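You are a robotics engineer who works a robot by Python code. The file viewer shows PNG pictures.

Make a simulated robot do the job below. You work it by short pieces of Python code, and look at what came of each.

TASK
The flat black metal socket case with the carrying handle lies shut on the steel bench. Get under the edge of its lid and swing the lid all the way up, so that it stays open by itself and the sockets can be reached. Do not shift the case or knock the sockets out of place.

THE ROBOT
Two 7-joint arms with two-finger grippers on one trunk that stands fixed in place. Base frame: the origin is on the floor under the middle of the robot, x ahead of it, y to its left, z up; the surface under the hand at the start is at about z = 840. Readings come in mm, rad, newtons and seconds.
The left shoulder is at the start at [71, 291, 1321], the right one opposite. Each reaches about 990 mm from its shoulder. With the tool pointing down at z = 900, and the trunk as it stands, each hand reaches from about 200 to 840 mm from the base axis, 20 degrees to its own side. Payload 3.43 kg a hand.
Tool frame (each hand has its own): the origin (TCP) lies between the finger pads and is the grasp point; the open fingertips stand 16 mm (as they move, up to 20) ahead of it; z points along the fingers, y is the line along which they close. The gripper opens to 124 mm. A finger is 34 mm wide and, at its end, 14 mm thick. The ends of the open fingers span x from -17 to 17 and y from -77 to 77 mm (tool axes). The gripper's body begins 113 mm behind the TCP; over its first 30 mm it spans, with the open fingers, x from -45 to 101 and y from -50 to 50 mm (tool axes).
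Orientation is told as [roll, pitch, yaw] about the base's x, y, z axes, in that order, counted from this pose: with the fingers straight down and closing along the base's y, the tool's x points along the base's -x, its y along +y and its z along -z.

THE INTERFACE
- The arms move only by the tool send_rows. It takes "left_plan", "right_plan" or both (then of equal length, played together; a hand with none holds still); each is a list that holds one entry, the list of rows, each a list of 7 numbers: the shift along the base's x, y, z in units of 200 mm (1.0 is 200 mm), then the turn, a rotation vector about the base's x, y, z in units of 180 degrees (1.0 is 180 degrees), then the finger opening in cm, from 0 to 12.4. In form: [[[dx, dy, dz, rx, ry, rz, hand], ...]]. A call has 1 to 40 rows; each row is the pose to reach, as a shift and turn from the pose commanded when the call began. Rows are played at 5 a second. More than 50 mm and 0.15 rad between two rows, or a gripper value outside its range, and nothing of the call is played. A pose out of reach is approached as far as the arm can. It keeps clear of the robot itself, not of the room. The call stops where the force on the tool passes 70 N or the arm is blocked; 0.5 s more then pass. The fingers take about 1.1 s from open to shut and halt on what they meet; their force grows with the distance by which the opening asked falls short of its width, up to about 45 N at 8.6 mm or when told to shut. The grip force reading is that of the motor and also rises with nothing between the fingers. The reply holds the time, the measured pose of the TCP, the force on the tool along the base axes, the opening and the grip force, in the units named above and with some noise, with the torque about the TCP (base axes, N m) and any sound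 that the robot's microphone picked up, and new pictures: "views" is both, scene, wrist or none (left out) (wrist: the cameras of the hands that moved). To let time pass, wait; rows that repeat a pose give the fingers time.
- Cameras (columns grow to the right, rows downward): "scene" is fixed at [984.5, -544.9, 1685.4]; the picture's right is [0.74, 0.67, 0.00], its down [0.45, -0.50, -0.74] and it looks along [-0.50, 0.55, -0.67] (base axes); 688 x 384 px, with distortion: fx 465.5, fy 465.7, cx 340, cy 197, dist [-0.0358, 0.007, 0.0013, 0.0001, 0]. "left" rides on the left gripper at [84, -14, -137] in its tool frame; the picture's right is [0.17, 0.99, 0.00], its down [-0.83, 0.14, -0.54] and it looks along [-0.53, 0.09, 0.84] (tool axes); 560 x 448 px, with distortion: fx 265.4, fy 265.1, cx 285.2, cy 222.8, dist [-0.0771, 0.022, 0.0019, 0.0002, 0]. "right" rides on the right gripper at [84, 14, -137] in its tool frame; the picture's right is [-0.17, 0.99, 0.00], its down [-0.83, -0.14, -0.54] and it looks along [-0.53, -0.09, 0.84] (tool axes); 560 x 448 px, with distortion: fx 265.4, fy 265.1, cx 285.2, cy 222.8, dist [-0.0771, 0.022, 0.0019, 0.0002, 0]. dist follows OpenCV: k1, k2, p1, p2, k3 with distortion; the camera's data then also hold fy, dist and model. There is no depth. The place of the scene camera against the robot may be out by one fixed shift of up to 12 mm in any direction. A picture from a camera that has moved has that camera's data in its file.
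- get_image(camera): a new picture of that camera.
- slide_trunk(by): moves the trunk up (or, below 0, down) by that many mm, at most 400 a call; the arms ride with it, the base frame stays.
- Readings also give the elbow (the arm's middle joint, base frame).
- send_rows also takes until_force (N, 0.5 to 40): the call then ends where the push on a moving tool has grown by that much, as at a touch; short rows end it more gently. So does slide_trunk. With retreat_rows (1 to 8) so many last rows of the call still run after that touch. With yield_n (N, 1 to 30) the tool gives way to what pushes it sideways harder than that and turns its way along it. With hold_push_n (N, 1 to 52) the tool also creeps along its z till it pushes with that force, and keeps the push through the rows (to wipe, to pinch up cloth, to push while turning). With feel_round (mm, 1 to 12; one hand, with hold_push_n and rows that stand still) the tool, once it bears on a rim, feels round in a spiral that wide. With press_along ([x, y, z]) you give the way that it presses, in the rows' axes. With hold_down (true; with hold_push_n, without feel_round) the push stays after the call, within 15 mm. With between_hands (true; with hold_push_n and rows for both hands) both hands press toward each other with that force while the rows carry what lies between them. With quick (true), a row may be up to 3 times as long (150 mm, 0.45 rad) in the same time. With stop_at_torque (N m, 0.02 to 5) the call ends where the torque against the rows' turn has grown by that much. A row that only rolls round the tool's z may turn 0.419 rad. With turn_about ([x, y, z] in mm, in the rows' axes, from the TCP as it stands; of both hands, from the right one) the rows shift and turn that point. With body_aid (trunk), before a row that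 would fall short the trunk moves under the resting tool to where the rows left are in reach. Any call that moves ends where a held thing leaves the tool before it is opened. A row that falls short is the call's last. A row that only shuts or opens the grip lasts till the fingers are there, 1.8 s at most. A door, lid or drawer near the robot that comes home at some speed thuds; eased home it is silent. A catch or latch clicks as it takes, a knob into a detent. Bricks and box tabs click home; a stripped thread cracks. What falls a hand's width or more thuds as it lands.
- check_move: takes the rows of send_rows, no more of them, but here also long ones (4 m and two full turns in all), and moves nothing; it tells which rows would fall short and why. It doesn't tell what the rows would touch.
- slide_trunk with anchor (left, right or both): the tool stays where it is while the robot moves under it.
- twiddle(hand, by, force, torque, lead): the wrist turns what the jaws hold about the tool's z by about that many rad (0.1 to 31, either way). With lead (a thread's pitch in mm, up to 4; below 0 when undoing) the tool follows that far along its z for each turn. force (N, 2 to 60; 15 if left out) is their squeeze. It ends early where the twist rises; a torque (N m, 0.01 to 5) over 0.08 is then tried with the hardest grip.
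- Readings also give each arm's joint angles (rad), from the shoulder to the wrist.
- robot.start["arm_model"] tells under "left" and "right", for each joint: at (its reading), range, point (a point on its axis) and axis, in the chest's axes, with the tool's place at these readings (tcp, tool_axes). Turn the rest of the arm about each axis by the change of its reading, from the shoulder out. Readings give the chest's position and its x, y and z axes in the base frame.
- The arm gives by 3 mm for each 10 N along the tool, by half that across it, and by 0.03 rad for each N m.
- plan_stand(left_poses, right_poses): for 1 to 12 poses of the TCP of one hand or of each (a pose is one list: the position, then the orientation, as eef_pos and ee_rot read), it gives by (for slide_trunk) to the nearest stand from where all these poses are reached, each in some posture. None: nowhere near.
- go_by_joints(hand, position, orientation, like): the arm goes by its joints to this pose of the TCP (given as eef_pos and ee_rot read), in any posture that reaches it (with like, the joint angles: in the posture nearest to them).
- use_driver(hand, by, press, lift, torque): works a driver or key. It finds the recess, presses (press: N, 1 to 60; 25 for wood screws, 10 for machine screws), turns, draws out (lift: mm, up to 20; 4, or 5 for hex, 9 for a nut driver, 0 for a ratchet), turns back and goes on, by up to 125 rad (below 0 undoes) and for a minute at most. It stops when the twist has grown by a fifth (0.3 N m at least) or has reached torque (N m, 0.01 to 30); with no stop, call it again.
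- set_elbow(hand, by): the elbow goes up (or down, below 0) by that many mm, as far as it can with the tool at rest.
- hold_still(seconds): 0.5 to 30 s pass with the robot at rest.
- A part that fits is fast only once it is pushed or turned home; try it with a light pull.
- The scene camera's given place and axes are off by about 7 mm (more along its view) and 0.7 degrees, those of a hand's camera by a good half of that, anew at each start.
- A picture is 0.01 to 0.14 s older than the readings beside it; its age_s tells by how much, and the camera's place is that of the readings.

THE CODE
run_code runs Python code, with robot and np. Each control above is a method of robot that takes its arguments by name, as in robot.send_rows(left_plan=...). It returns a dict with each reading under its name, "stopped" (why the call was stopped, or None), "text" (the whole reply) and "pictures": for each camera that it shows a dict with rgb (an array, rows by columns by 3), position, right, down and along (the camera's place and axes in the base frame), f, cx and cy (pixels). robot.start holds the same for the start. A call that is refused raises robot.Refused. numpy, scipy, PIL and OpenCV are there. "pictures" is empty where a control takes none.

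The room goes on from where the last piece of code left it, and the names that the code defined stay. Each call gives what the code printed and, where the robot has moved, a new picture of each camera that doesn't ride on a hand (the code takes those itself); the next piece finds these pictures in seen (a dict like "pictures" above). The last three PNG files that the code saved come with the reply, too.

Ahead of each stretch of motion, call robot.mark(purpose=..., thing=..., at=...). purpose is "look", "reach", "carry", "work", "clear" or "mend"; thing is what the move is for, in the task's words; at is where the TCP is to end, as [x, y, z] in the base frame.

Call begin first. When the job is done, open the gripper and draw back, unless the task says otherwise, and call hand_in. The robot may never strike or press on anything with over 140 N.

Request:
begin()

```text
The code runs in /workdir/runs/start0.
time: 0.0
left_eef_pos: [350.6, 52.2, 1296.1]
left_ee_rot: [0.0, 0.0, 0.003]
left_wrist_force: [-0.6, -0.6, 0.8]
left_ft_torque: [-0.02, 0.02, 0.0]
left_finger_gap: 123.9
left_finger_force: 0.0
left_joint angles: [2.955, 0.234, -1.639, 2.032, -1.222, 0.878, -2.782]
left_elbow: [296.5, 349.1, 1626.3]
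right_eef_pos: [393.5, -328.4, 1356.6]
right_ee_rot: [0.0, 0.001, 0.0]
right_wrist_force: [-0.3, 0.5, -0.4]
right_ft_torque: [-0.01, 0.03, -0.03]
right_finger_gap: 124.1
right_finger_force: 0.0
right_joint angles: [0.311, 2.548, 0.73, 2.021, -1.349, 1.031, 2.602]
right_elbow: [136.7, -487.1, 1643.7]
trunk travel left (down, up): [-475.0, 116.0]
chest position: [52.8, 0.6, 1328.7]
chest axes: [[0.9036, 0.0004, -0.4283], [-0.0004, 1.0, 0.0], [0.4283, 0.0002, 0.9036]]
at 0 s; pictures: scene
```

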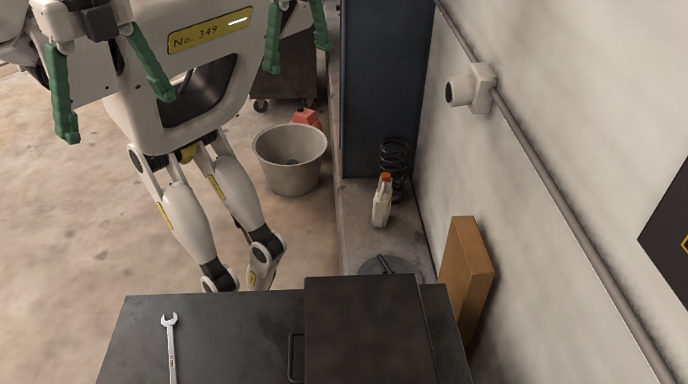

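```python
from PIL import Image
import cv2
print(robot.start.keys())
P={}
for c in ['scene','left','right']:
    r=robot.get_image(camera=c)
    p=r['pictures'][c]
    P[c]=p
    print(c,{k:v for k,v in p.items() if k!='rgb'})
    Image.fromarray(p['rgb']).resize((p['rgb'].shape[1]*2,p['rgb'].shape[0]*2),Image.LANCZOS).save(f'{c}0.png')
print(robot.start['arm_model'])
```

```text
dict_keys(['stopped', 'text', 'time', 'left_eef_pos', 'left_ee_rot', 'left_wrist_force', 'left_ft_torque', 'left_finger_gap', 'left_finger_force', 'left_joint angles', 'left_elbow', 'right_eef_pos', 'right_ee_rot', 'right_wrist_force', 'right_ft_torque', 'right_finger_gap', 'right_finger_force', 'right_joint angles', 'right_elbow', 'trunk travel left (down, up)', 'chest position', 'chest axes', 'pictures', 'arm_model'])
scene {'position': array([ 984.5, -544.9, 1685.4]), 'right': array([0.7425, 0.6698, 0.    ]), 'down': array([ 0.4485, -0.4972, -0.7427]), 'along': array([-0.4975,  0.5515, -0.6696]), 'f': 465.5, 'cx': 340.0, 'cy': 197.0, 'fy': 465.7, 'dist': array([-0.0358,  0.007 ,  0.0013,  0.0001,  0.    ]), 'model': 'radial', 'age_s': 0.038}
left {'position': array([ 268. ,   37.7, 1434.4]), 'right': array([-1.667e-01,  9.861e-01,  2.000e-04]), 'down': array([0.8306, 0.1403, 0.5389]), 'along': array([ 0.5314,  0.09  , -0.8424]), 'f': 265.4, 'cx': 285.2, 'cy': 222.8, 'fy': 265.1, 'dist': array([-0.0771,  0.022 ,  0.0019,  0.0002,  0.    ]), 'model': 'radial', 'age_s': 0.035}
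right {'position': array([ 310.4, -314.9, 1493. ]), 'right': array([1.654e-01, 9.862e-01, 9.000e-04]), 'down': array([ 0.8301, -0.1397,  0.54  ]), 'along': array([ 0.5326, -0.0886, -0.8417]), 'f': 265.4, 'cx': 285.2, 'cy': 222.8, 'fy': 265.1, 'dist': array([-0.0771,  0.022 ,  0.0019,  0.0002,  0.    ]), 'model': 'radial', 'age_s': 0.015}
{'left': {'at': [2.95449, 0.2337, -1.63817, 2.03156, -1.2226, 0.87825, -2.78205], 'range': [[-1.15192, 2.96706], [-0.40143, 2.56563], [-2.56563, 2.56563], [0.03491, 2.51327], [-1.46608, 1.46608], [-2.00713, 2.00713], [-3.00197, 3.00197]], 'point': [[20.0, 216.0, 0.0], [20.0, 291.0, 0.0], [40.9, 317.7, 110.3], [93.1, 348.9, 374.7], [104.7, 74.4, 341.3], [178.9, 52.7, 319.7], [202.4, 52.7, 270.0]], 'axis': [[0.0, -1.0, 0.0], [-0.9826, 0.0, 0.1859], [-0.1809, -0.2316, -0.9558], [0.9774, 0.0656, -0.2009], [-0.2106, 0.224, -0.9516], [0.3172, 0.9364, 0.1503], [-0.4283, 0.0001, 0.9036]], 'slides': [False, False, False, False, False, False, False], 'tcp': [283.8, 52.7, 98.3], 'tool_axes': [[-0.9036, -0.0009, -0.4283], [-0.0008, 1.0, -0.0005], [0.4283, -0.0001, -0.9036]]}, 'right': {'at': [0.31102, 2.54766, 0.72937, 2.02039, -1.34984, 1.03132, 2.60176], 'range': [[-1.15192, 2.96706], [-0.40143, 2.56563], [-2.56563, 2.56563], [0.03491, 2.51327], [-1.46608, 1.46608], [-2.00713, 2.00713], [-3.00197, 3.00197]], 'point': [[20.0, -216.1, 0.0], [20.0, -291.0, 0.0], [-9.3, -355.6, 91.1], [-58.5, -488.6, 322.3], [120.3, -293.5, 403.4], [191.3, -328.8, 391.5], [214.9, -328.8, 341.8]], 'axis': [[0.0, -1.0, 0.0], [-0.952, 0.0, -0.3061], [-0.2537, -0.5597, 0.7889], [-0.7622, 0.6179, 0.1932], [0.0304, -0.264, 0.964], [0.464, 0.858, 0.2204], [0.4287, 0.0002, -0.9034]], 'slides': [False, False, False, False, False, False, False], 'tcp': [296.4, -328.8, 170.2], 'tool_axes':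 [[-0.9034, -0.0003, -0.4287], [-0.0004, 1.0, 0.0001], [0.4287, 0.0002, -0.9034]]}}
at 0 s; pictures: scene0.png, left0.png, right0.png
```

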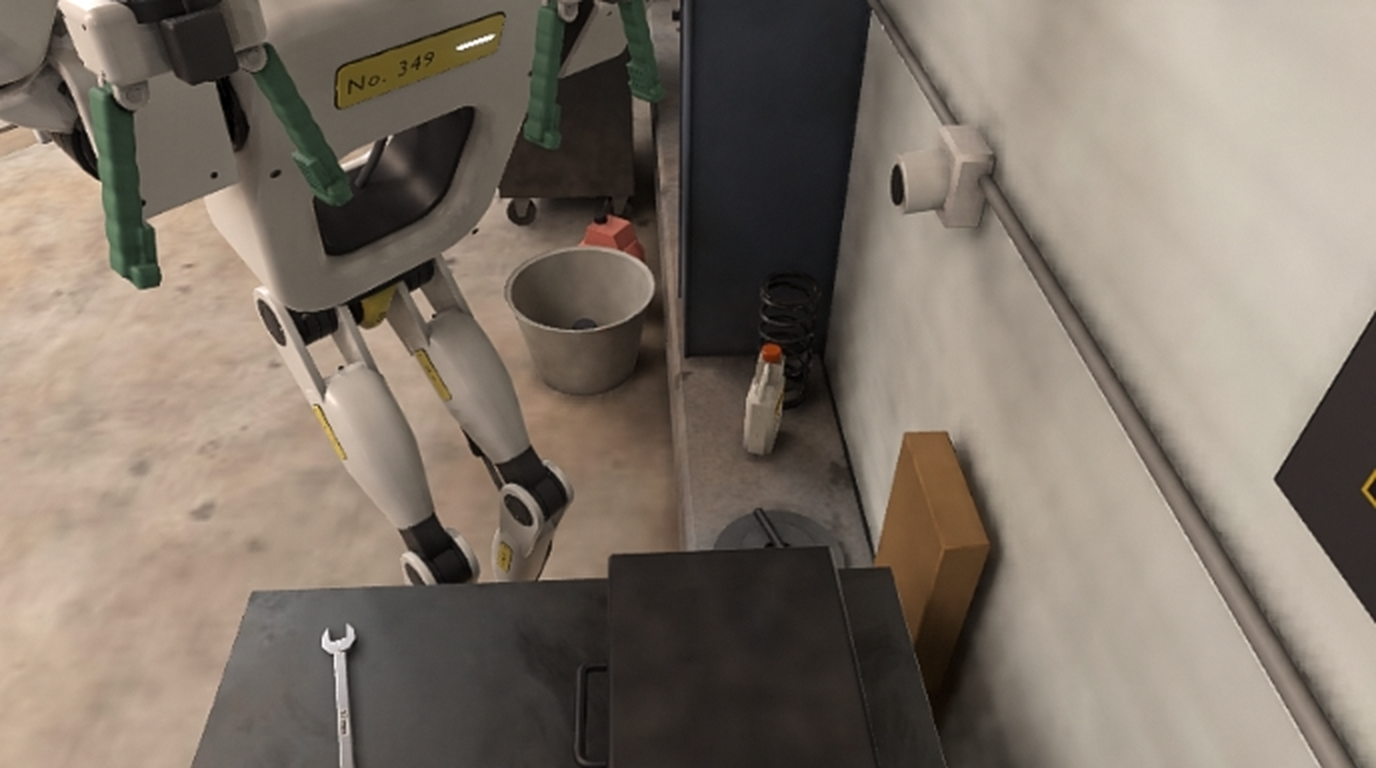

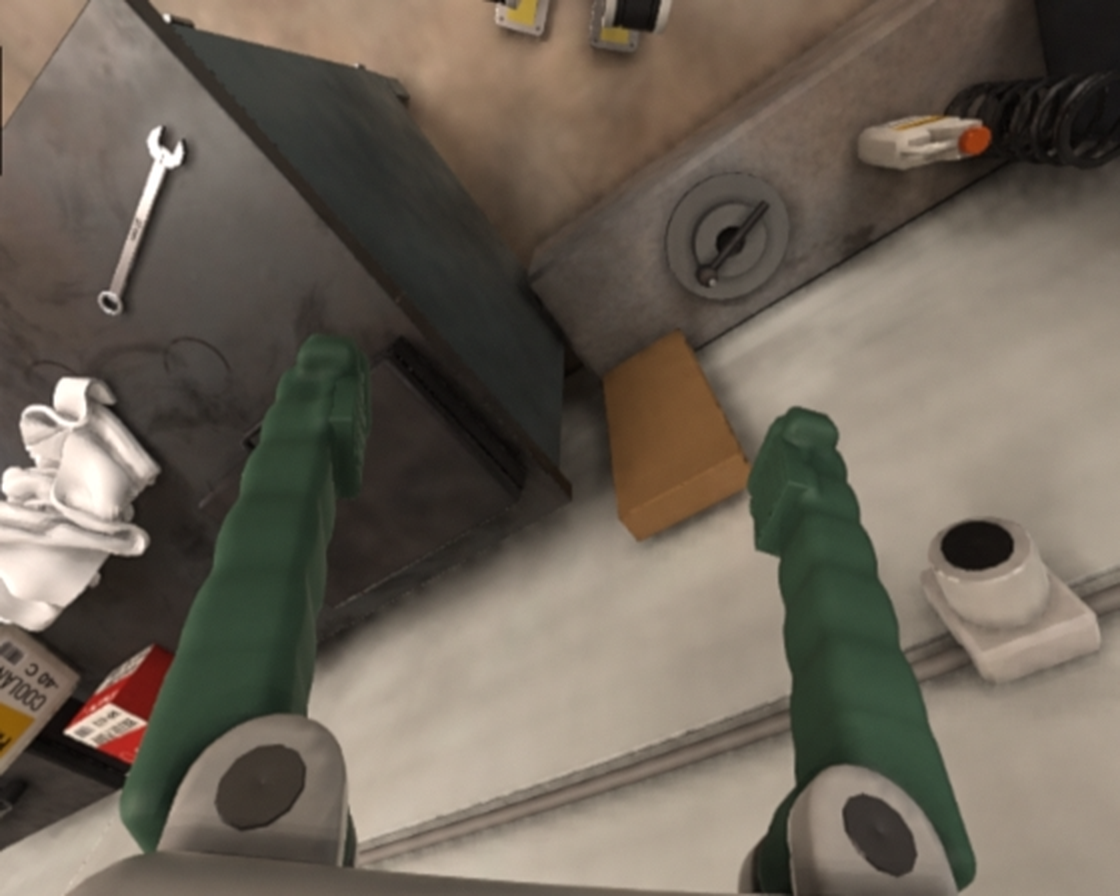

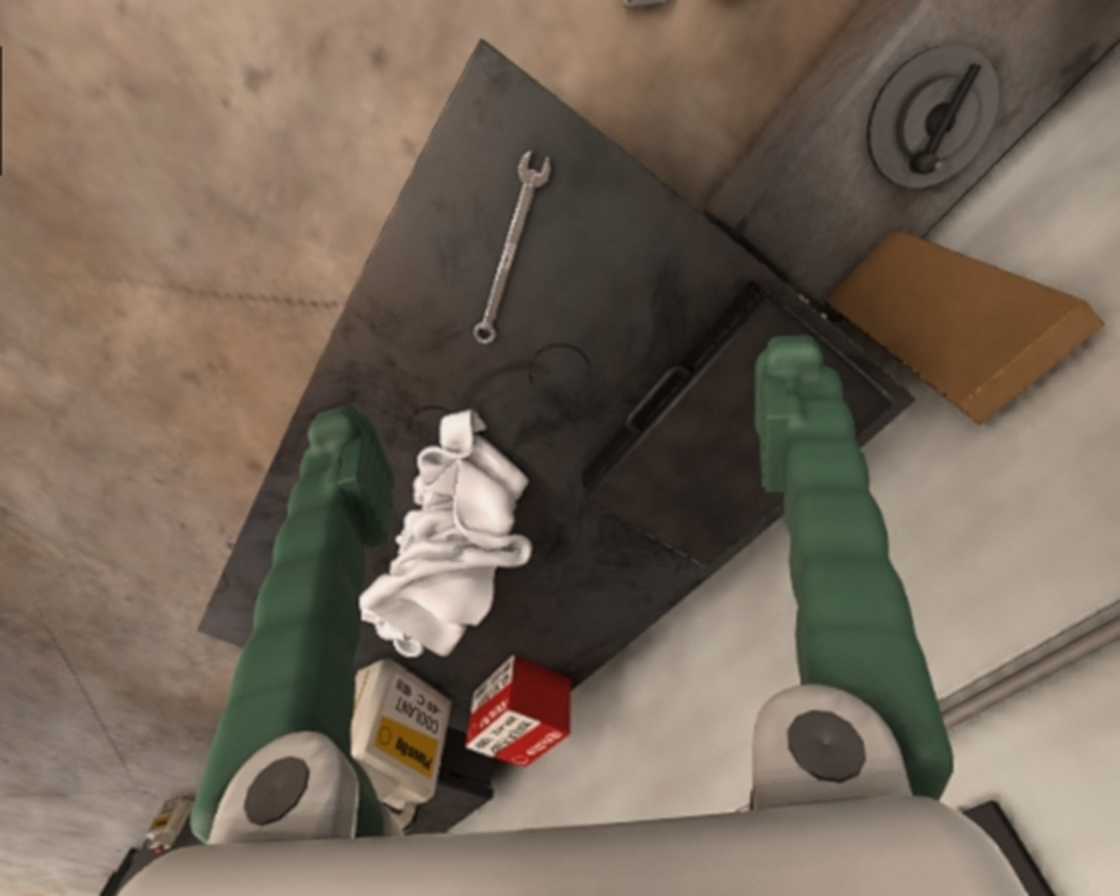

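```python
def undist(p,uv):
    uv=np.array(uv,float).reshape(-1,1,2)
    K=np.array([[p['f'],0,p['cx']],[0,p['fy'],p['cy']],[0,0,1]])
    return cv2.undistortPoints(uv,K,np.array(p['dist'],float)).reshape(-1,2)
def ray(p,uv):
    x,y=undist(p,uv)[0]
    d=x*np.array(p['right'])+y*np.array(p['down'])+np.array(p['along'])
    return np.array(p['position'],float),d/np.linalg.norm(d)
def onz(p,uv,z):
    o,d=ray(p,uv); return o+d*(z-o[2])/d[2]
def proj(p,X):
    X=np.array(X,float).reshape(-1,3)-np.array(p['position'])
    R=np.array([p['right'],p['down'],p['along']])
    Xc=X@R.T
    K=np.array([[p['f'],0,p['cx']],[0,p['fy'],p['cy']],[0,0,1]])
    return cv2.projectPoints(Xc,np.zeros(3),np.zeros(3),K,np.array(p['dist'],float))[0].reshape(-1,2)
def tri(obs):
    A=np.zeros((3,3));b=np.zeros(3)
    for p,uv in obs:
        o,d=ray(p,uv);M=np.eye(3)-np.outer(d,d);A+=M;b+=M@o
    X=np.linalg.solve(A,b)
    return X,[np.round(proj(p,X)[0]-uv,1) for p,uv in obs]
def avg(c,n=8):
    a=[];
    for i in range(n):
        p=robot.get_image(camera=c)['pictures'][c]; a.append(p['rgb'].astype(float))
    p=dict(p); p['rgb']=np.mean(a,0); return p
def crop(p,box,s,name,lo=15,hi=130,gam=0.8,grid=20):
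    x0,y0,x1,y1=box
    im=np.array(p['rgb'],np.float32)[y0:y1,x0:x1]
    im=cv2.resize(im,None,fx=s,fy=s,interpolation=cv2.INTER_CUBIC)
    im=(np.clip((im-lo)/(hi-lo),0,1)**gam*255).astype(np.uint8).copy()
    if grid:
        for x in range((x0//grid+1)*grid,x1,grid):
            X=int((x-x0+0.5)*s); cv2.line(im,(X,0),(X,8),(255,255,0),1); cv2.putText(im,str(x),(X-12,20),0,0.4,(255,255,0),1)
        for y in range((y0//grid+1)*grid,y1,grid):
            Y=int((y-y0+0.5)*s); cv2.line(im,(0,Y),(8,Y),(255,255,0),1); cv2.putText(im,str(y),(10,Y+4),0,0.4,(255,255,0),1)
    if name: Image.fromarray(im).save(name)
    return im
for c in P: P[c]=avg(c)
crop(P['scene'],(260,250,490,384),5,'a.png')
crop(P['left'],(80,140,300,340),5,'b.png')
crop(P['right'],(270,110,480,310),5,'c.png')
```

```text
at 0 s; pictures: a.png, b.png, c.png
```

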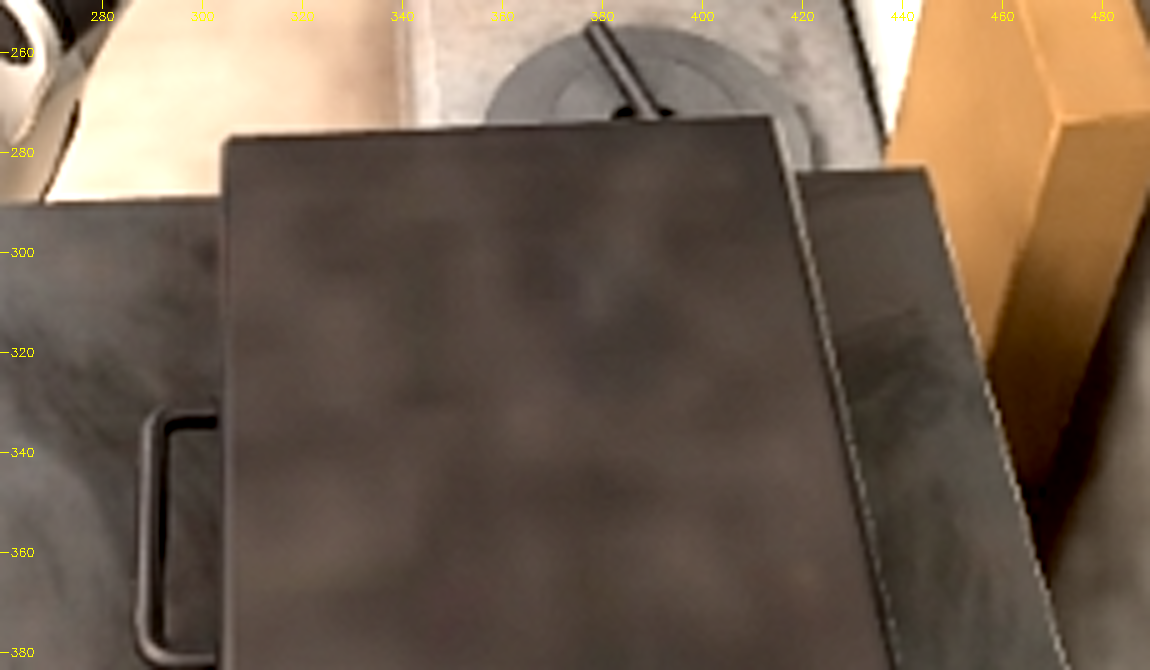

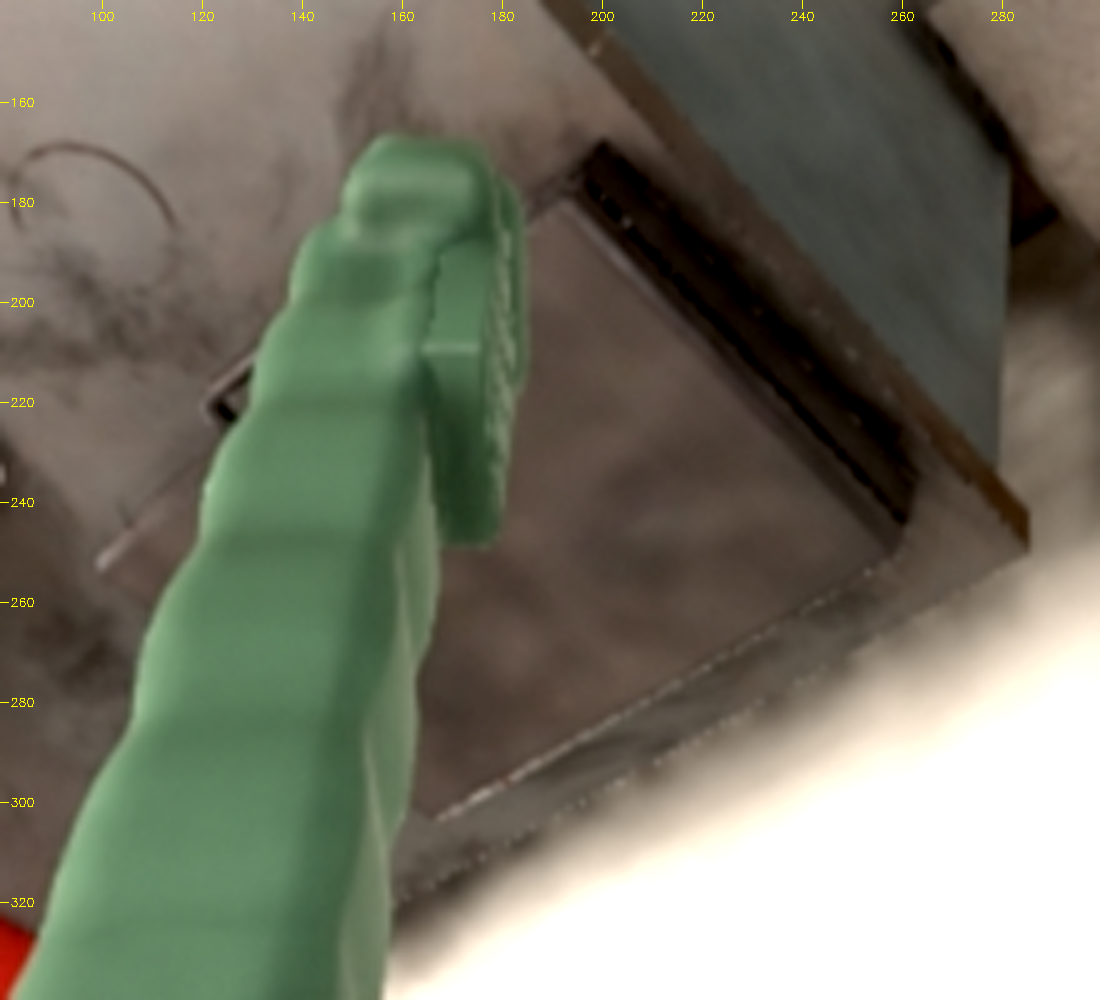

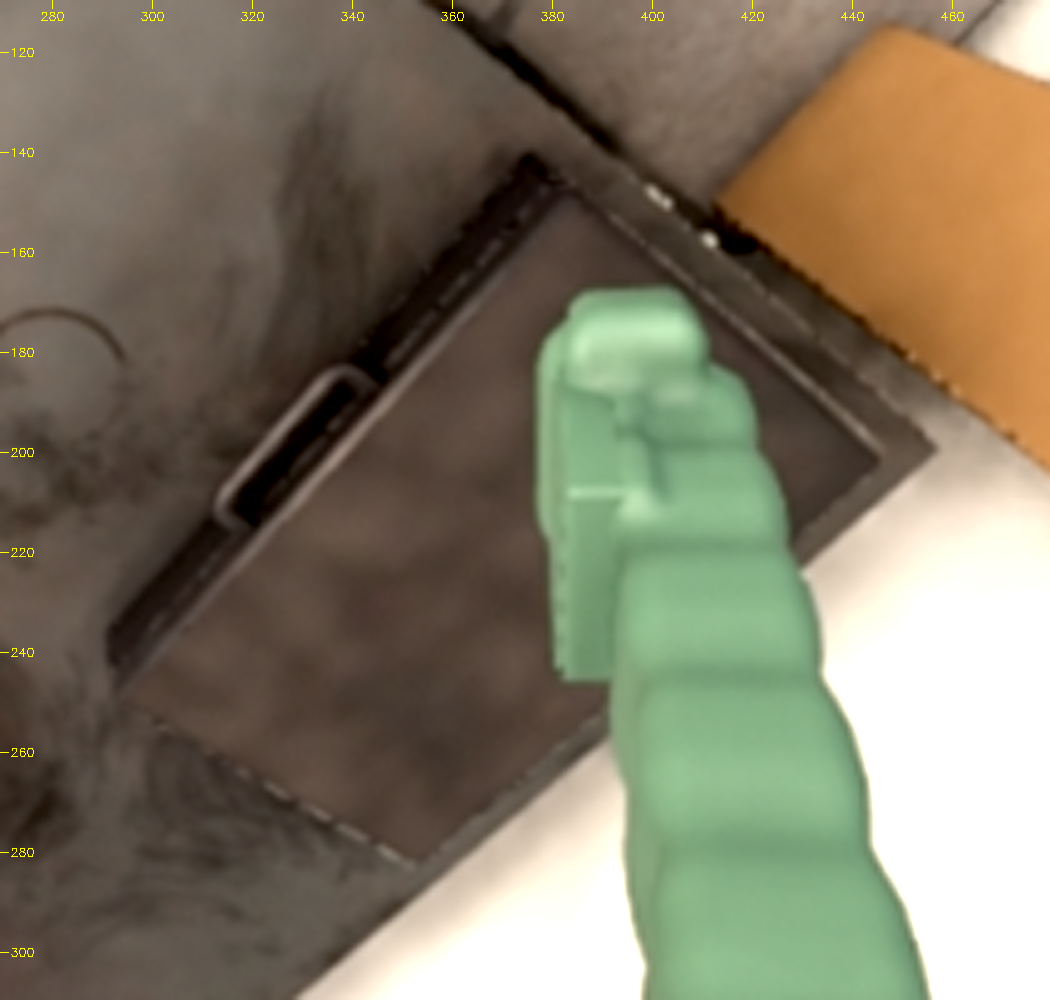

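```python
S,L,R=P['scene'],P['left'],P['right']
np.set_printoptions(precision=1,suppress=True)
print('FL top',tri([(S,(304.5,277)),(L,(192,179.5)),(R,(383,148.5))]))
print('BL top',tri([(S,(414,272.5)),(L,(258,250.5)),(R,(446,201.5))]))
print('FR top',tri([(L,(99,253.5)),(R,(293,248))]))
print('BR top',tri([(L,(166,303.5)),(R,(353,283))]))
print('FL bottom',tri([(L,(200,167.5)),(R,(375,140))]))
print('bench back corner',tri([(S,(445,283)),(L,(285,249)),(R,(457,199.5))]))
print('bench front corner',tri([(S,(125.5,296)),(R,(241,19))]))
print('handle',tri([(S,(290,333)),(R,(338,183))]))
print('handle',tri([(S,(289,380)),(R,(313,211.5)),(L,(121,221))]))
print('wrench',tri([(S,(169.5,321)),(L,(83,77)),(R,(267,87))]))
print('wrench',tri([(L,(55,151)),(R,(242,166))]))
for uv in [(230,206),(264,242),(265,275),(240,312),(200,327),(182,300),(208,235)]:
    print('rag',onz(R,uv,860))
print('benchcorner',onz(R,(100,314),840))
print('plug',tri([(S,(448,91)),(L,(489,273))]))
```

```text
FL top (array([ 521. , -128.9,  904.6]), [array([ 4.5, -1.8]), array([-2.5, -2.3]), array([-1.6, -0.1])])
BL top (array([684.6,  34.9, 909. ]), [array([ 3.9, -3.1]), array([-1.7, -2.8]), array([-1.7,  0.5])])
FR top (array([ 763.7, -367.6,  916.7]), [array([-0.1, -1.2]), array([0.4, 1. ])])
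BR top (array([ 929. , -206.8,  915.7]), [array([-0. , -0.8]), array([0.3, 0.8])])
FL bottom (array([ 521.6, -124.2,  839.6]), [array([-0. , -0.5]), array([0.1, 0.5])])
bench back corner (array([726.9, 110. , 836.7]), [array([ 3.6, -2.9]), array([-1.7, -1.9]), array([-1.5, -0.2])])
bench front corner (array([ 221.7, -399.6,  834.3]), [array([ 4.2, -1.1]), array([-4.3, -1. ])])
handle (array([ 590.3, -240.2,  899.9]), [array([ 3.8, -2.8]), array([-3.6, -0.6])])
handle (array([ 661.3, -305.8,  901.2]), [array([ 5.8, -2.3]), array([-2. , -0.1]), array([-2. , -1.6])])
wrench (array([ 357.9, -370. ,  841.8]), [array([ 5. , -0.9]), array([-2. , -1.4]), array([-2.9, -0.6])])
wrench (array([ 528.8, -462.5,  850.5]), [array([0. , 0.2]), array([-0.1, -0.2])])
rag [ 632.  -521.2  860. ]
rag [ 767.4 -454.9  860. ]
rag [ 899.1 -479.7  860. ]
rag [1065.8 -608.6  860. ]
rag [1129.4 -786.7  860. ]
rag [ 971.4 -797.1  860. ]
rag [ 715.2 -612.3  860. ]
benchcorner [ 1022.9 -1175.    840. ]
plug (array([ 496.6,  403.5, 1122.2]), [array([ 2.7, -4.3]), array([-6.7, -5.3])])
at 0 s; pictures: none, as the robot has not moved
```

```python
crop(S,(20,0,200,160),6,'a.png',lo=0,hi=200,gam=0.8)
crop(S,(240,0,350,90),8,'b.png',lo=0,hi=200,gam=0.8)
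# rectify onto the plane x = tcp_x+17 of the right hand
def rect(p,o,ax,ay,w,h,s,name,lo=0,hi=200,gam=0.8,step=10):
    xs=np.arange(w[0],w[1],1/s); ys=np.arange(h[0],h[1],1/s)
    X,Y=np.meshgrid(xs,ys)
    pts=np.array(o)+X[...,None]*np.array(ax)+Y[...,None]*np.array(ay)
    uv=proj(p,pts.reshape(-1,3)).reshape(X.shape+(2,)).astype(np.float32)
    im=cv2.remap(np.array(p['rgb'],np.float32),uv[...,0],uv[...,1],cv2.INTER_CUBIC)
    im=(np.clip((im-lo)/(hi-lo),0,1)**gam*255).astype(np.uint8).copy()
    for x in range(int(np.ceil(w[0]/step))*step,int(w[1]),step):
        Xp=int((x-w[0])*s); cv2.line(im,(Xp,0),(Xp,8),(255,255,0),1); cv2.putText(im,str(x),(Xp-12,20),0,0.4,(255,255,0),1)
    for y in range(int(np.ceil(h[0]/step))*step,int(h[1]),step):
        Yp=int((y-h[0])*s); cv2.line(im,(0,Yp),(8,Yp),(255,255,0),1); cv2.putText(im,str(y),(10,Yp+4),0,0.4,(255,255,0),1)
    if name: Image.fromarray(im).save(name)
    return im
rect(S,[393.5+12,-328.4,1356.6],[0,1,0],[0,0,-1],(-110,110),(-170,50),4,'c.png');
```

```text
at 0 s; pictures: a.png, b.png, c.png
```

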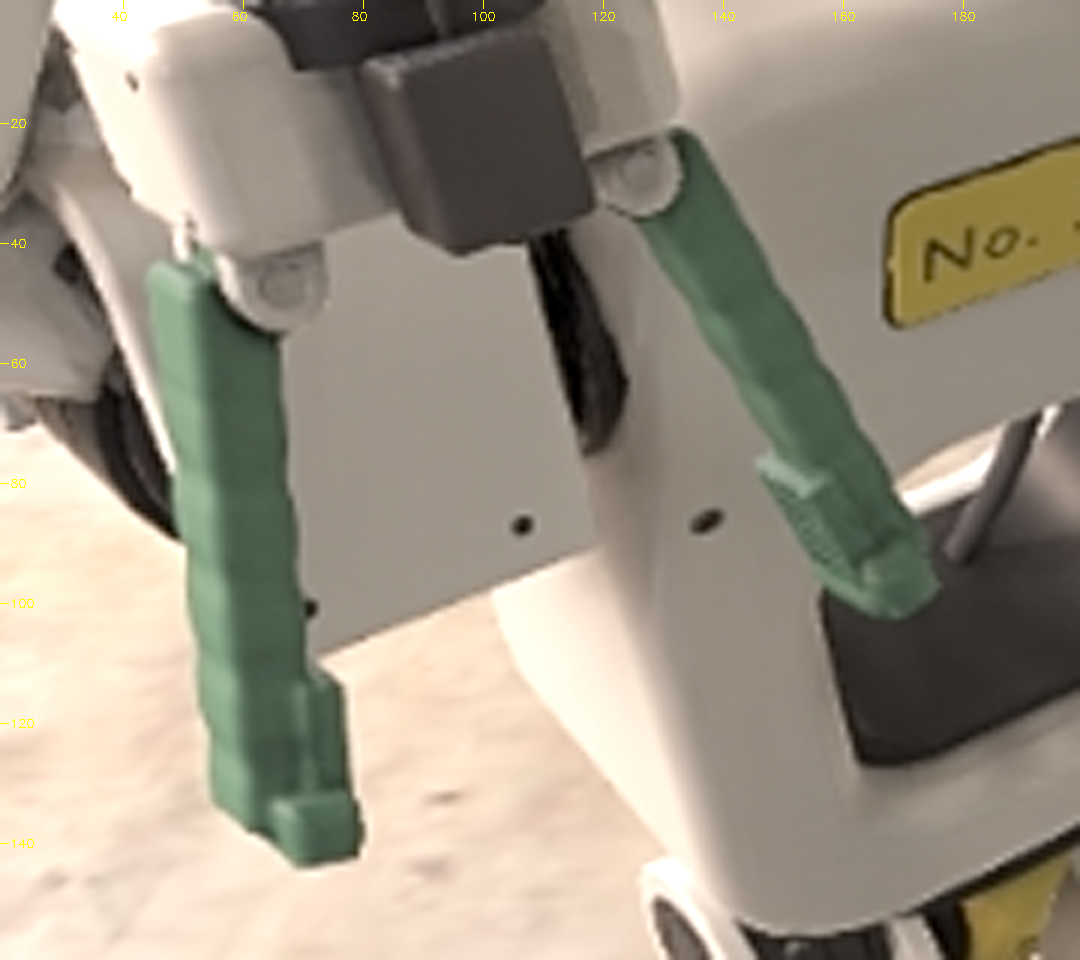

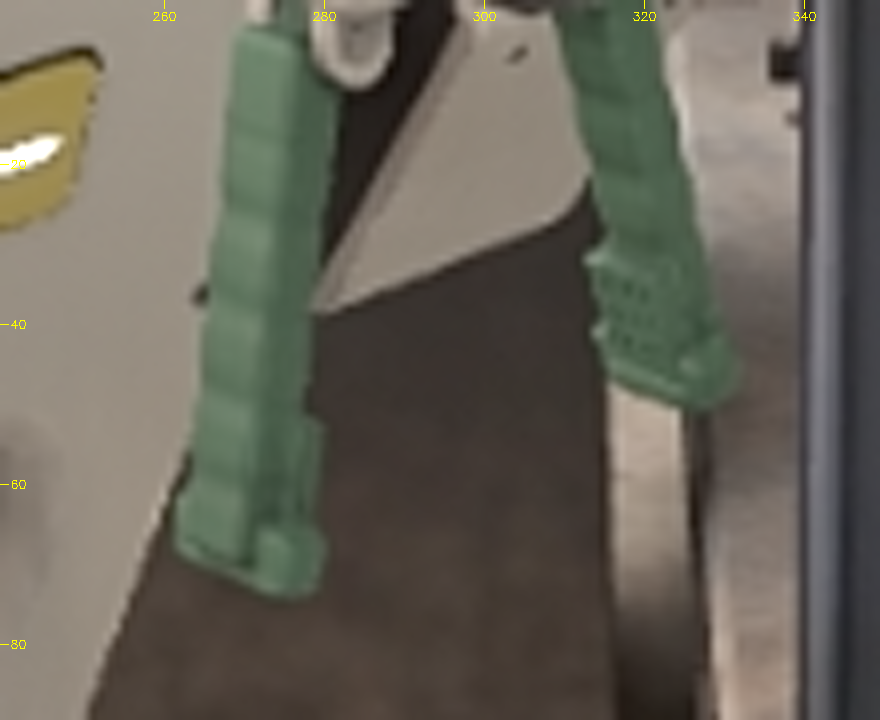

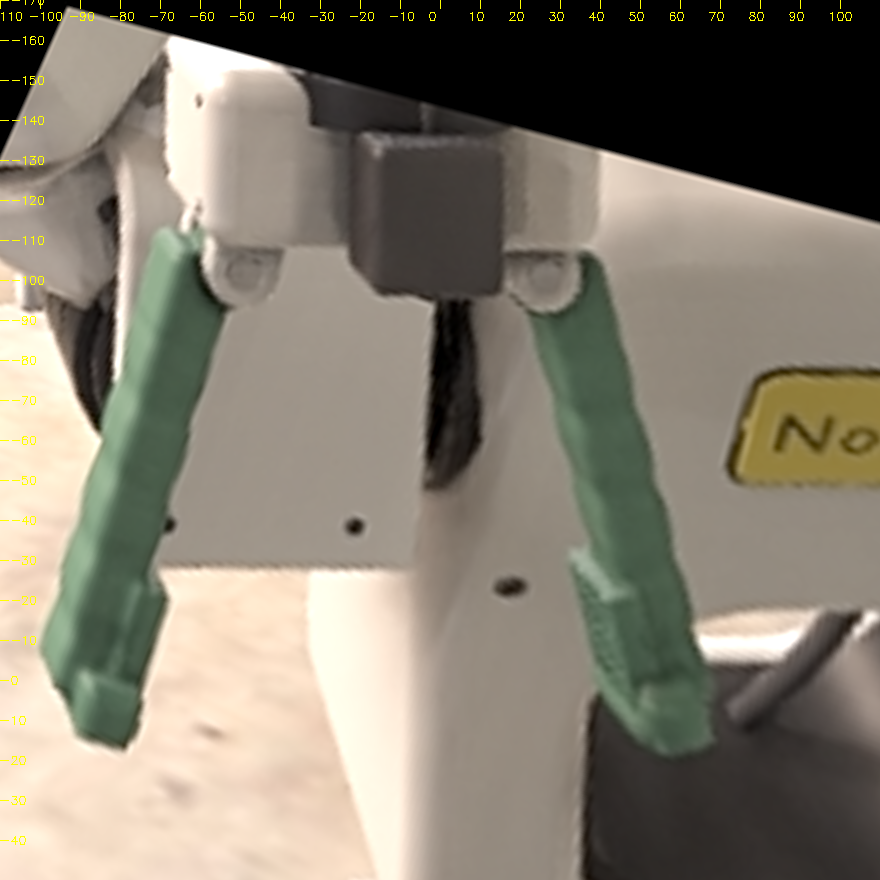

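```python
from scipy.spatial.transform import Rotation as Rot
a=np.deg2rad(45.2)
U=np.array([np.cos(a),np.sin(a),0]); V=np.array([np.sin(a),-np.cos(a),0]); Z=np.array([0,0,1.])
def uvz(X): X=np.array(X); return np.array([X@U,X@V,X[2]])
def W(u,v,z): return u*U+v*V+z*Z
for n,obs in dict(box1=[(S,(471,274)),(L,(309,260))],box2=[(S,(494,272)),(L,(319,270))],box1r=[(L,(309,260)),(R,(483,198))],box2r=[(L,(319,270)),(R,(489,211))],box3=[(L,(375,241)),(R,(551,162))],box4=[(S,(474,216)),(R,(551,162))]).items():
    X,e=tri(obs); print(n,uvz(X),e)
# conduit as a line: intersect the planes of sight
def plane(p,a_,b_):
    o,d1=ray(p,a_);_,d2=ray(p,b_);n=np.cross(d1,d2);n/=np.linalg.norm(n);return n,n@o
pl=[plane(S,(500,100),(660,378)),plane(L,(185,427),(390,357)),plane(R,(475,356),(558,307))]
for v in (200,600):
    A=np.array([p[0] for p in pl]+[V]);b=np.array([p[1] for p in pl]+[v])
    X=np.linalg.lstsq(A,b,rcond=None)[0];print('conduit',uvz(X),A@X-b)
R0=np.array([[-1,0,0],[0,1,0],[0,0,-1.]])
def Rtool(p,yaw=0):
    p=np.deg2rad(p); z=U*np.cos(p)-Z*np.sin(p); y=U*np.sin(p)+Z*np.cos(p); x=np.cross(y,z)
    return Rot.from_rotvec([0,0,np.deg2rad(yaw)]).as_matrix()@np.c_[x,y,z]
def rpy(Rm): return Rot.from_matrix(Rm@R0.T).as_euler('xyz')
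def Rof(r): return Rot.from_euler('xyz',r).as_matrix()@R0
cmd={'p':np.array(robot.start['right_eef_pos'],float),'R':Rof(robot.start['right_ee_rot'])}
def mkrows(poses):
    return [list((np.array(p)-cmd['p'])/200)+list(Rot.from_matrix(Rm@cmd['R'].T).as_rotvec()/np.pi)+[g/10] for p,Rm,g in poses]
poses=[(W(170,540,930),Rtool(15),50),(W(265,540,905),Rtool(12),50),(W(300,540,1010),Rtool(20),50),(W(400,540,1100),Rtool(35),50),(W(500,540,1125),Rtool(50),50),(W(560,540,1120),Rtool(60),50)]
print(robot.check_move(right_plan=[mkrows(poses)])['text'])
print(robot.plan_stand(right_poses=[list(p)+list(rpy(Rm)) for p,Rm,g in poses])['text'])
```

```text
box1 [662.9 408.7 828.7] [array([ 4.8, -3.3]), array([-3.1, -3.3])]
box2 [717.4 405.8 827.4] [array([ 4. , -2.9]), array([-2.6, -2.8])]
box1r [646.7 391.2 856.6] [array([-0.5, -3.3]), array([1.6, 3. ])]
box2r [724.7 401.9 828.7] [array([-0.2, -1.7]), array([0.8, 1.5])]
box3 [711.4 212.7 843.6] [array([-0.2, -1.9]), array([0.9, 1.7])]
box4 [718.4 209.9 820.9] [array([ 1.5, -2.7]), array([-3.9, -0.5])]
conduit [ 722.5  200.2 1145. ] [ -1.2 -10.7   9.7   0.2]
conduit [ 704.7  600.1 1162.3] [-0.7 -6.4  5.8  0.1]
right hand would fall short: row 1, 2, 4, 5, 6 (row 1: joint 5, 7 at its end (1 is at the shoulder); short by 329.0 mm and 1.1 rad; another posture of the arm reaches the last pose; with body_aid the robot looks for a place from which the rows are in reach)
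by: 0.0
at 0 s; pictures: scene
```

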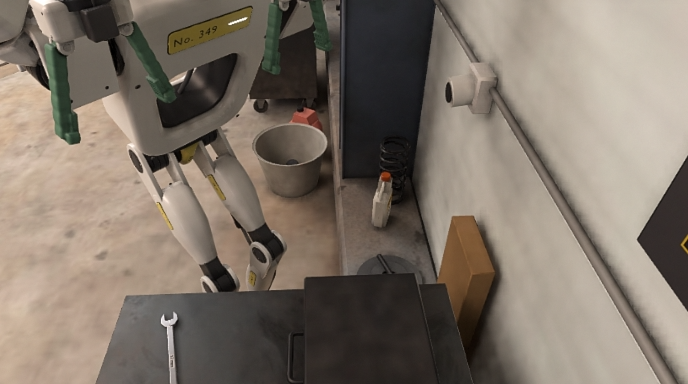

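```python
from scipy.optimize import least_squares
AM=robot.start['arm_model']
Cp=np.array(robot.start['chest position'],float); CR=np.array(robot.start['chest axes'],float).T
def fk(q,h='right',full=False):
    m=AM[h];Rm=np.eye(3);t=np.zeros(3);pts=[]
    for i in range(7):
        ax=np.array(m['axis'][i],float);ax/=np.linalg.norm(ax);pt=np.array(m['point'][i])
        pts.append(Cp+CR@(Rm@pt+t))
        Ri=Rot.from_rotvec(ax*(q[i]-m['at'][i])).as_matrix()
        t=t+Rm@(pt-Ri@pt);Rm=Rm@Ri
    p=Cp+CR@(Rm@np.array(m['tcp'])+t);Rt=CR@Rm@np.array(m['tool_axes']).T
    return (p,Rt,np.array(pts)) if full else (p,Rt)
q0=np.array(robot.start['right_joint angles'])
print(fk(q0,full=True))
def ik(p,Rm,qi,h='right',w=0.5):
    rg=np.array(AM[h]['range'])
    def f(q):
        pp,RR=fk(q,h)
        return np.r_[pp-p,200*Rot.from_matrix(RR@Rm.T).as_rotvec(),w*(q-qi)]
    s=least_squares(f,np.clip(qi,rg[:,0]+.06,rg[:,1]-.06),bounds=(rg[:,0]+.05,rg[:,1]-.05))
    return s.x,np.linalg.norm(s.fun[:6])
np.set_printoptions(precision=2,suppress=True,linewidth=160)
rng=np.random.default_rng(0)
Fl=np.diag([-1,-1,1.])
for name,F in (('camleft',np.eye(3)),('camright',Fl)):
    print(name)
    p,Rm=W(265,540,905),Rtool(12)@F
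    rg=np.array(AM['right']['range'])
    sols=[]
    for k in range(25):
        q,e=ik(p,Rm,q0 if k==0 else rng.uniform(rg[:,0],rg[:,1]))
        if e<1: sols.append(q)
    for q in sorted(sols,key=lambda q:np.abs(q-q0).sum()):
        print(q,fk(q,full=True)[2][3].round(),np.abs(q-q0).sum().round(2))
```

```text
(array([ 393.7, -327.8, 1355.5]), array([[-1., -0.,  0.],
       [-0.,  1., -0.],
       [-0., -0., -1.]]), array([[  71. , -215.5, 1320.1],
       [  71. , -290.4, 1320.1],
       [  83.6, -355. , 1415. ],
       [ 138.2, -487.8, 1645.1],
       [ 334.2, -292.5, 1641.6],
       [ 393.4, -327.7, 1600.5],
       [ 393.4, -327.7, 1545.5]]))
camleft
[ 0.35  0.31  0.08  1.81 -0.86 -0.08  1.91] [  70. -410.  953.] 5.44
[ 0.35  0.47 -0.1   1.83 -0.65 -0.02  2.  ] [  73. -462.  974.] 5.5
[ 0.49 -0.1   0.59  1.73 -1.42 -0.35  1.7 ] [ 117. -268.  937.] 5.62
[ 1.41  0.97 -2.01  1.83  0.65 -0.02  2.6 ] [ 262. -591. 1171.] 8.65
[ 1.53  0.93 -2.2   1.82  0.76 -0.05  2.65] [ 285. -583. 1186.] 9.2
camright
[ 0.37  0.54 -0.19  1.83 -0.56  0.   -1.1 ] [  77. -483.  986.] 8.69
[ 0.38  0.6  -0.27  1.84 -0.48  0.02 -1.06] [  82. -500.  996.] 8.74
[ 0.49 -0.1   0.59  1.73 -1.42 -0.35 -1.44] [ 117. -268.  937.] 8.76
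[ 0.93  0.99 -1.31  1.85  0.29  0.05 -0.71] [ 189. -596. 1116.] 10.31
[ 1.24  1.   -1.76  1.83  0.52  0.01 -0.6 ] [ 235. -597. 1152.] 11.24
[ 1.29  0.99 -1.82  1.83  0.55  0.01 -0.58] [ 242. -596. 1157.] 11.38
[ 1.32  0.99 -1.87  1.83  0.58  0.   -0.57] [ 247. -595. 1161.] 11.49
[ 1.7   0.81 -2.52  1.8   0.97 -0.12 -0.4 ] [ 328. -557. 1211.] 13.07
at 0 s; pictures: none, as the robot has not moved
```

```python
np.set_printoptions(precision=2,suppress=True,linewidth=160)
pA,RA=W(170,535,925),Rtool(15)
qA,e=ik(pA,RA,np.array([0.3,0.7,-0.3,1.9,-0.4,0,2.0]));print(qA,e,fk(qA,full=True)[2].round())
for t in np.linspace(0,1,11):
    q=q0+(qA-q0)*t;p,Rm,pts=fk(q,full=True)
    print(round(t,1),p.round(),uvz(p).round(),'z',Rm[:,2],'elb',pts[3].round())
# arc continuity
q=qA
for p,Rm,g in poses[1:]:
    q,e=ik(p,Rm,q);print(q,round(e,2),fk(q,full=True)[2][3].round())
jp=[fk(q0+(qA-q0)*t)+(50,) for t in np.linspace(0,1,25)[1:]]
print(robot.check_move(right_plan=[mkrows(jp+poses[1:])])['text'])
```

```text
[ 0.13  0.82 -0.14  2.03 -0.4   0.08  2.2 ] 0.0005193917452277404 [[  71. -215. 1320.]
 [  71. -290. 1320.]
 [  47. -375. 1245.]
 [  20. -569. 1057.]
 [ 277. -476. 1014.]
 [ 333. -424.  988.]
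 [ 370. -387.  974.]]
0.0 [ 394. -328. 1356.] [  45.  510. 1356.] z [ 0. -0. -1.] elb [ 138. -488. 1645.]
0.1 [ 421. -356. 1323.] [  44.  550. 1323.] z [ 0.04  0.15 -0.99] elb [ 140. -543. 1604.]
0.2 [ 444. -378. 1284.] [  44.  582. 1284.] z [ 0.09  0.3  -0.95] elb [ 138. -591. 1553.]
0.3 [ 464. -393. 1239.] [  48.  606. 1239.] z [ 0.15  0.44 -0.89] elb [ 133. -629. 1495.]
0.4 [ 480. -399. 1190.] [  55.  621. 1190.] z [ 0.22  0.55 -0.8 ] elb [ 125. -656. 1432.]
0.5 [ 491. -396. 1140.] [  65.  628. 1140.] z [ 0.29  0.65 -0.71] elb [ 113. -672. 1365.]
0.6 [ 500. -384. 1090.] [  79.  625. 1090.] z [ 0.37  0.71 -0.6 ] elb [  98. -675. 1297.]
0.7 [ 504. -364. 1042.] [  97.  614. 1042.] z [ 0.45  0.74 -0.5 ] elb [  80. -666. 1230.]
0.8 [ 505. -336.  997.] [118. 595. 997.] z [ 0.53  0.75 -0.4 ] elb [  61. -644. 1166.]
0.9 [ 504. -300.  958.] [142. 568. 958.] z [ 0.61  0.73 -0.32] elb [  40. -612. 1108.]
1.0 [ 499. -256.  925.] [170. 535. 925.] z [ 0.68  0.69 -0.26] elb [  20. -569. 1057.]
[ 0.39  0.63 -0.31  1.84 -0.44  0.03  2.1 ] 0.0 [  85. -508. 1002.]
[ 0.64  0.69 -0.32  2.07 -0.67 -0.33  2.46] 0.0 [ 159. -529. 1030.]
[ 1.21  0.37 -0.34  1.88 -1.42 -0.66  2.95] 0.96 [ 344. -418. 1079.]
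[ 1.64  0.21 -0.67  1.32 -1.42 -0.6   2.95] 15.25 [ 435. -350. 1205.]
[ 1.9  -0.04 -0.79  0.71 -1.41 -0.59  2.84] 0.0 [ 455. -251. 1300.]
right hand would fall short: row 24, 25, 27, 28, 29 (row 24: joint 1 at its end (1 is at the shoulder); short by 12.0 mm and 0.035 rad; another posture of the arm reaches the last pose; with body_aid the robot looks for a place from which the rows are in reach)
at 0 s; pictures: scene
```

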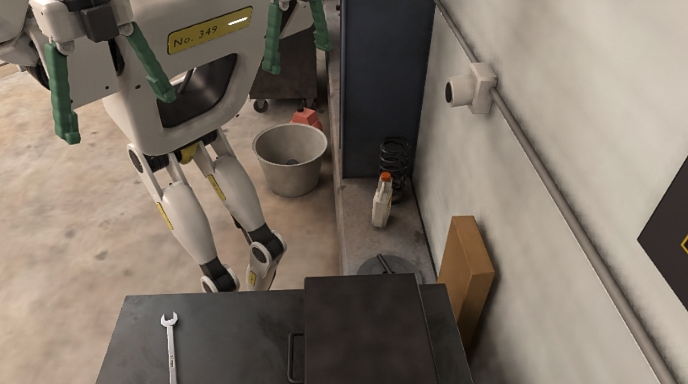

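```python
rg=np.array(AM['right']['range'])
def scan(p,Rm,qi):
    out=[]
    for ez in range(980,1620,60):
        def f(q):
            pp,RR,pts=fk(q,full=True)
            return np.r_[pp-p,200*Rot.from_matrix(RR@Rm.T).as_rotvec(),0.3*(pts[3][2]-ez),0.1*(q-qi)]
        s=least_squares(f,qi); q=s.x
        if np.linalg.norm(s.fun[:7])<1:
            qi=q; out.append((ez,q.copy(),np.minimum(q-rg[:,0],rg[:,1]-q).min(),fk(q,full=True)[2][3]))
    return out
for v in (540,):
  for (u,z,pp) in ((265,905,12),(330,1050,25),(440,1110,38),(560,1110,48)):
    print('pose',u,v,z,pp)
    for ez,q,m,el in scan(W(u,v,z),Rtool(pp),np.array([0.6,0.7,-0.3,1.8,-0.6,0,2.2])):
        print('  ',ez,q,round(m,2),el.round())
```

```text
pose 265 540 905 12
   980 [ 0.36  0.51 -0.15  1.83 -0.6  -0.01  2.02] 0.68 [  75. -473.  980.]
   1040 [ 0.5   0.8  -0.58  1.85 -0.18  0.06  2.22] 0.66 [ 113. -553. 1040.]
   1100 [ 0.81  0.97 -1.13  1.85  0.19  0.06  2.39] 0.61 [ 171. -592. 1100.]
   1160 [ 1.31  0.99 -1.86  1.83  0.57  0.    2.56] 0.44 [ 245. -595. 1160.]
   1220 [ 1.76  0.75 -2.65  1.78  1.07 -0.16  2.78] -0.08 [ 347. -541. 1220.]
pose 330 540 1050 25
   980 [ 0.78  0.25  0.06  2.04 -1.36 -0.61  2.55] 0.1 [ 225. -389.  980.]
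   1040 [ 0.85  0.63 -0.33  2.08 -0.92 -0.48  2.68] 0.33 [ 224. -507. 1040.]
   1100 [ 1.    0.83 -0.65  2.09 -0.66 -0.42  2.76] 0.24 [ 238. -560. 1100.]
   1160 [ 1.23  0.96 -1.01  2.1  -0.44 -0.39  2.84] 0.16 [ 256. -589. 1160.]
   1220 [ 1.54  1.02 -1.44  2.1  -0.23 -0.37  2.92] 0.08 [ 277. -601. 1220.]
   1280 [ 1.89  1.   -1.9   2.11 -0.02 -0.37  3.  ] 0.01 [ 301. -598. 1280.]
   1340 [ 2.17  0.9  -2.31  2.11  0.2  -0.37  3.08] -0.08 [ 329. -577. 1340.]
   1400 [ 2.38  0.72 -2.67  2.1   0.46 -0.39  3.17] -0.17 [ 361. -532. 1400.]
   1460 [ 2.5   0.35 -3.09  2.08  0.9  -0.47  3.32] -0.53 [ 406. -421. 1460.]
pose 440 540 1110 38
   1100 [ 1.31  0.24 -0.34  1.71 -1.51 -0.74  2.95] -0.04 [ 378. -372. 1100.]
   1160 [ 1.47  0.48 -0.74  1.76 -1.21 -0.54  3.08] -0.08 [ 385. -448. 1160.]
   1220 [ 1.66  0.6  -1.06  1.79 -0.99 -0.42  3.19] -0.19 [ 390. -484. 1220.]
   1280 [ 1.87  0.65 -1.39  1.81 -0.8  -0.34  3.3 ] -0.3 [ 393. -499. 1280.]
   1340 [ 2.09  0.66 -1.71  1.83 -0.6  -0.28  3.41] -0.41 [ 395. -500. 1340.]
   1400 [ 2.3   0.6  -2.02  1.84 -0.4  -0.23  3.53] -0.53 [ 395. -484. 1400.]
   1460 [ 2.49  0.49 -2.34  1.85 -0.17 -0.2   3.66] -0.66 [ 393. -450. 1460.]
   1520 [ 2.65  0.28 -2.68  1.85  0.14 -0.2   3.84] -0.84 [ 389. -382. 1520.]
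pose 560 540 1110 48
   1160 [ 1.49 -0.21  0.    1.06 -1.37 -1.26  2.39] 0.1 [ 413. -211. 1160.]
   1220 [ 1.69  0.1  -0.72  1.1  -1.28 -0.64  2.85] 0.15 [ 444. -306. 1220.]
   1280 [ 1.88  0.21 -1.17  1.17 -1.1  -0.32  3.09] -0.09 [ 452. -342. 1280.]
   1340 [ 2.06  0.25 -1.56  1.23 -0.89 -0.1   3.31] -0.31 [ 452. -353. 1340.]
   1400 [ 2.25  0.22 -1.93  1.28 -0.64  0.06  3.55] -0.54 [ 445. -344. 1400.]
   1460 [ 2.44  0.1  -2.35  1.32 -0.29  0.17  3.84] -0.84 [ 430. -308. 1460.]
at 0 s; pictures: none, as the robot has not moved
```

```python
from scipy.spatial.transform import Slerp
def RT(p,yaw=0): return Rtool(p,yaw)@Fl
arc=[(W(265,540,905),RT(12),50),(W(280,540,970),RT(16),50),(W(330,540,1050),RT(25),50),(W(440,540,1110),RT(38),50),(W(500,540,1120),RT(44),50),(W(570,540,1110),RT(52),50)]
pA,RA=W(170,540,925),RT(15)
qA,e=ik(pA,RA,np.array([0.4,1.0,-0.6,2.0,-0.1,0,-0.8]));print(qA,e,fk(qA,full=True)[2].round())
jp=[fk(q0+(qA-q0)*t)+(50,) for t in np.linspace(0,1,25)[1:]]
print(robot.check_move(right_plan=[mkrows(jp+arc)])['text'])
sl=Slerp([0,1],Rot.from_matrix([cmd['R'],RA]))
sp=[(cmd['p']+(pA-cmd['p'])*t,sl(t).as_matrix(),50) for t in np.linspace(0,1,25)[1:]]
print(robot.check_move(right_plan=[mkrows(sp+arc)])['text'])
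for t in np.linspace(0,1,11):
    q=q0+(qA-q0)*t;p,Rm,pts=fk(q,full=True)
    print(round(t,1),p.round(),uvz(p).round(),'z',Rm[:,2],'elb',pts[3].round())
```

```text
[ 0.3   1.09 -0.56  2.03 -0.01  0.1  -0.81] 0.0003222301197676201 [[  71. -215. 1320.]
 [  71. -290. 1320.]
 [  64. -393. 1267.]
 [  71. -623. 1125.]
 [ 279. -477. 1015.]
 [ 336. -428.  988.]
 [ 374. -390.  974.]]
right hand would fall short: row 24, 25, 29, 30 (row 24: joint 1 at its end (1 is at the shoulder); short by 9.0 mm and 0.035 rad; another posture of the arm reaches the last pose; with body_aid the robot looks for a place from which the rows are in reach)
right hand would fall short: row 7, 8, 9, 10, 11, 12, 13, 14, 15, 16, 17, 18, 19, 20, 21, 22, 23, 24, 25, 26, 27, 28, 29, 30 (row 7: joint 2, 4 at its end (1 is at the shoulder); short by 15.0 mm and 0.087 rad; another posture of the arm reaches the last pose; with body_aid the robot looks for a place from which the rows are in reach)
0.0 [ 394. -328. 1356.] [  45.  510. 1356.] z [ 0. -0. -1.] elb [ 138. -488. 1645.]
0.1 [ 423. -358. 1323.] [  44.  552. 1323.] z [ 0.05  0.14 -0.99] elb [ 136. -536. 1611.]
0.2 [ 448. -381. 1283.] [  46.  587. 1283.] z [ 0.1   0.28 -0.95] elb [ 133. -579. 1569.]
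0.3 [ 470. -396. 1238.] [  50.  613. 1238.] z [ 0.16  0.42 -0.9 ] elb [ 129. -615. 1521.]
0.4 [ 487. -403. 1190.] [  57.  630. 1190.] z [ 0.23  0.53 -0.82] elb [ 123. -643. 1468.]
0.5 [ 500. -400. 1141.] [  69.  637. 1141.] z [ 0.3   0.62 -0.72] elb [ 116. -663. 1412.]
0.6 [ 510. -388. 1092.] [  84.  635. 1092.] z [ 0.38  0.69 -0.61] elb [ 108. -673. 1353.]
0.7 [ 515. -368. 1044.] [ 102.  624. 1044.] z [ 0.46  0.73 -0.51] elb [  99. -675. 1294.]
0.8 [ 515. -339. 1000.] [ 122.  605. 1000.] z [ 0.54  0.74 -0.41] elb [  90. -666. 1235.]
0.9 [ 512. -303.  960.] [145. 577. 960.] z [ 0.61  0.72 -0.32] elb [  81. -649. 1178.]
1.0 [ 503. -260.  925.] [170. 540. 925.] z [ 0.68  0.69 -0.26] elb [  71. -623. 1125.]
at 0 s; pictures: scene
```

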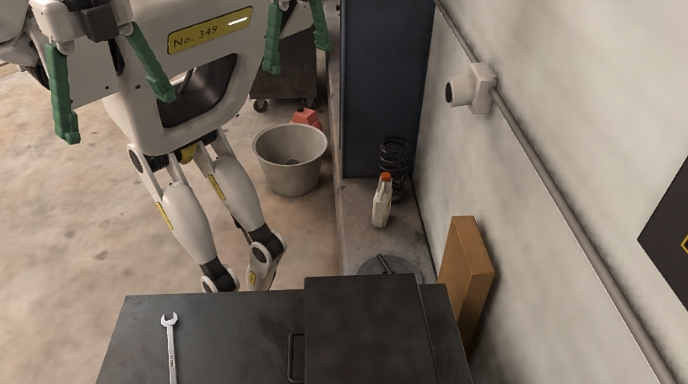

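```python
pA,RA=W(150,540,975),RT(15)
qA,e=ik(pA,RA,np.array([0.4,1.0,-0.5,2.1,-0.2,0,-0.8]));print(qA,e,fk(qA,full=True)[2].round())
robot.mark(purpose='reach',thing='edge of the lid of the socket case',at=[float(x) for x in pA])
r=robot.go_by_joints(hand='right',position=[float(x) for x in pA],orientation=[float(x) for x in rpy(RA)],like=[float(x) for x in qA])
print(r['text'])
R1=avg('right');S1=avg('scene')
crop(R1,(0,0,560,448),2,'a.png',lo=5,hi=180,gam=0.7,grid=40);
```

```text
[ 0.16  1.2  -0.39  2.16 -0.01  0.08 -0.73] 0.0007647467789744422 [[  71. -215. 1320.]
 [  71. -290. 1320.]
 [  59. -398. 1279.]
 [  57. -644. 1166.]
 [ 265. -493. 1063.]
 [ 322. -442. 1038.]
 [ 360. -404. 1024.]]
time: 5.8
left_eef_pos: [350.7, 52.2, 1296.1]
left_ee_rot: [0.0, 0.0, 0.003]
left_wrist_force: [-0.3, -0.1, -0.2]
left_ft_torque: [-0.01, -0.05, -0.01]
left_finger_gap: 123.9
left_finger_force: 0.2
left_joint angles: [2.957, 0.234, -1.637, 2.032, -1.223, 0.88, -2.782]
left_elbow: [296.5, 349.1, 1626.3]
right_eef_pos: [487.9, -273.5, 973.6]
right_ee_rot: [-1.307, 0.0, 2.36]
right_wrist_force: [0.5, -0.4, -0.4]
right_ft_torque: [0.01, 0.02, -0.02]
right_finger_gap: 124.1
right_finger_force: 0.0
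right_joint angles: [0.154, 1.18, -0.365, 2.159, -0.031, 0.072, -0.737]
right_elbow: [54.3, -641.0, 1161.2]
trunk travel left (down, up): [-475.0, 116.0]
chest position: [53.9, 0.1, 1329.0]
chest axes: [[0.9031, 0.0, -0.4294], [0.0, 1.0, 0.0], [0.4294, 0.0, 0.9031]]
at 6 s; pictures: scene, a.png
```

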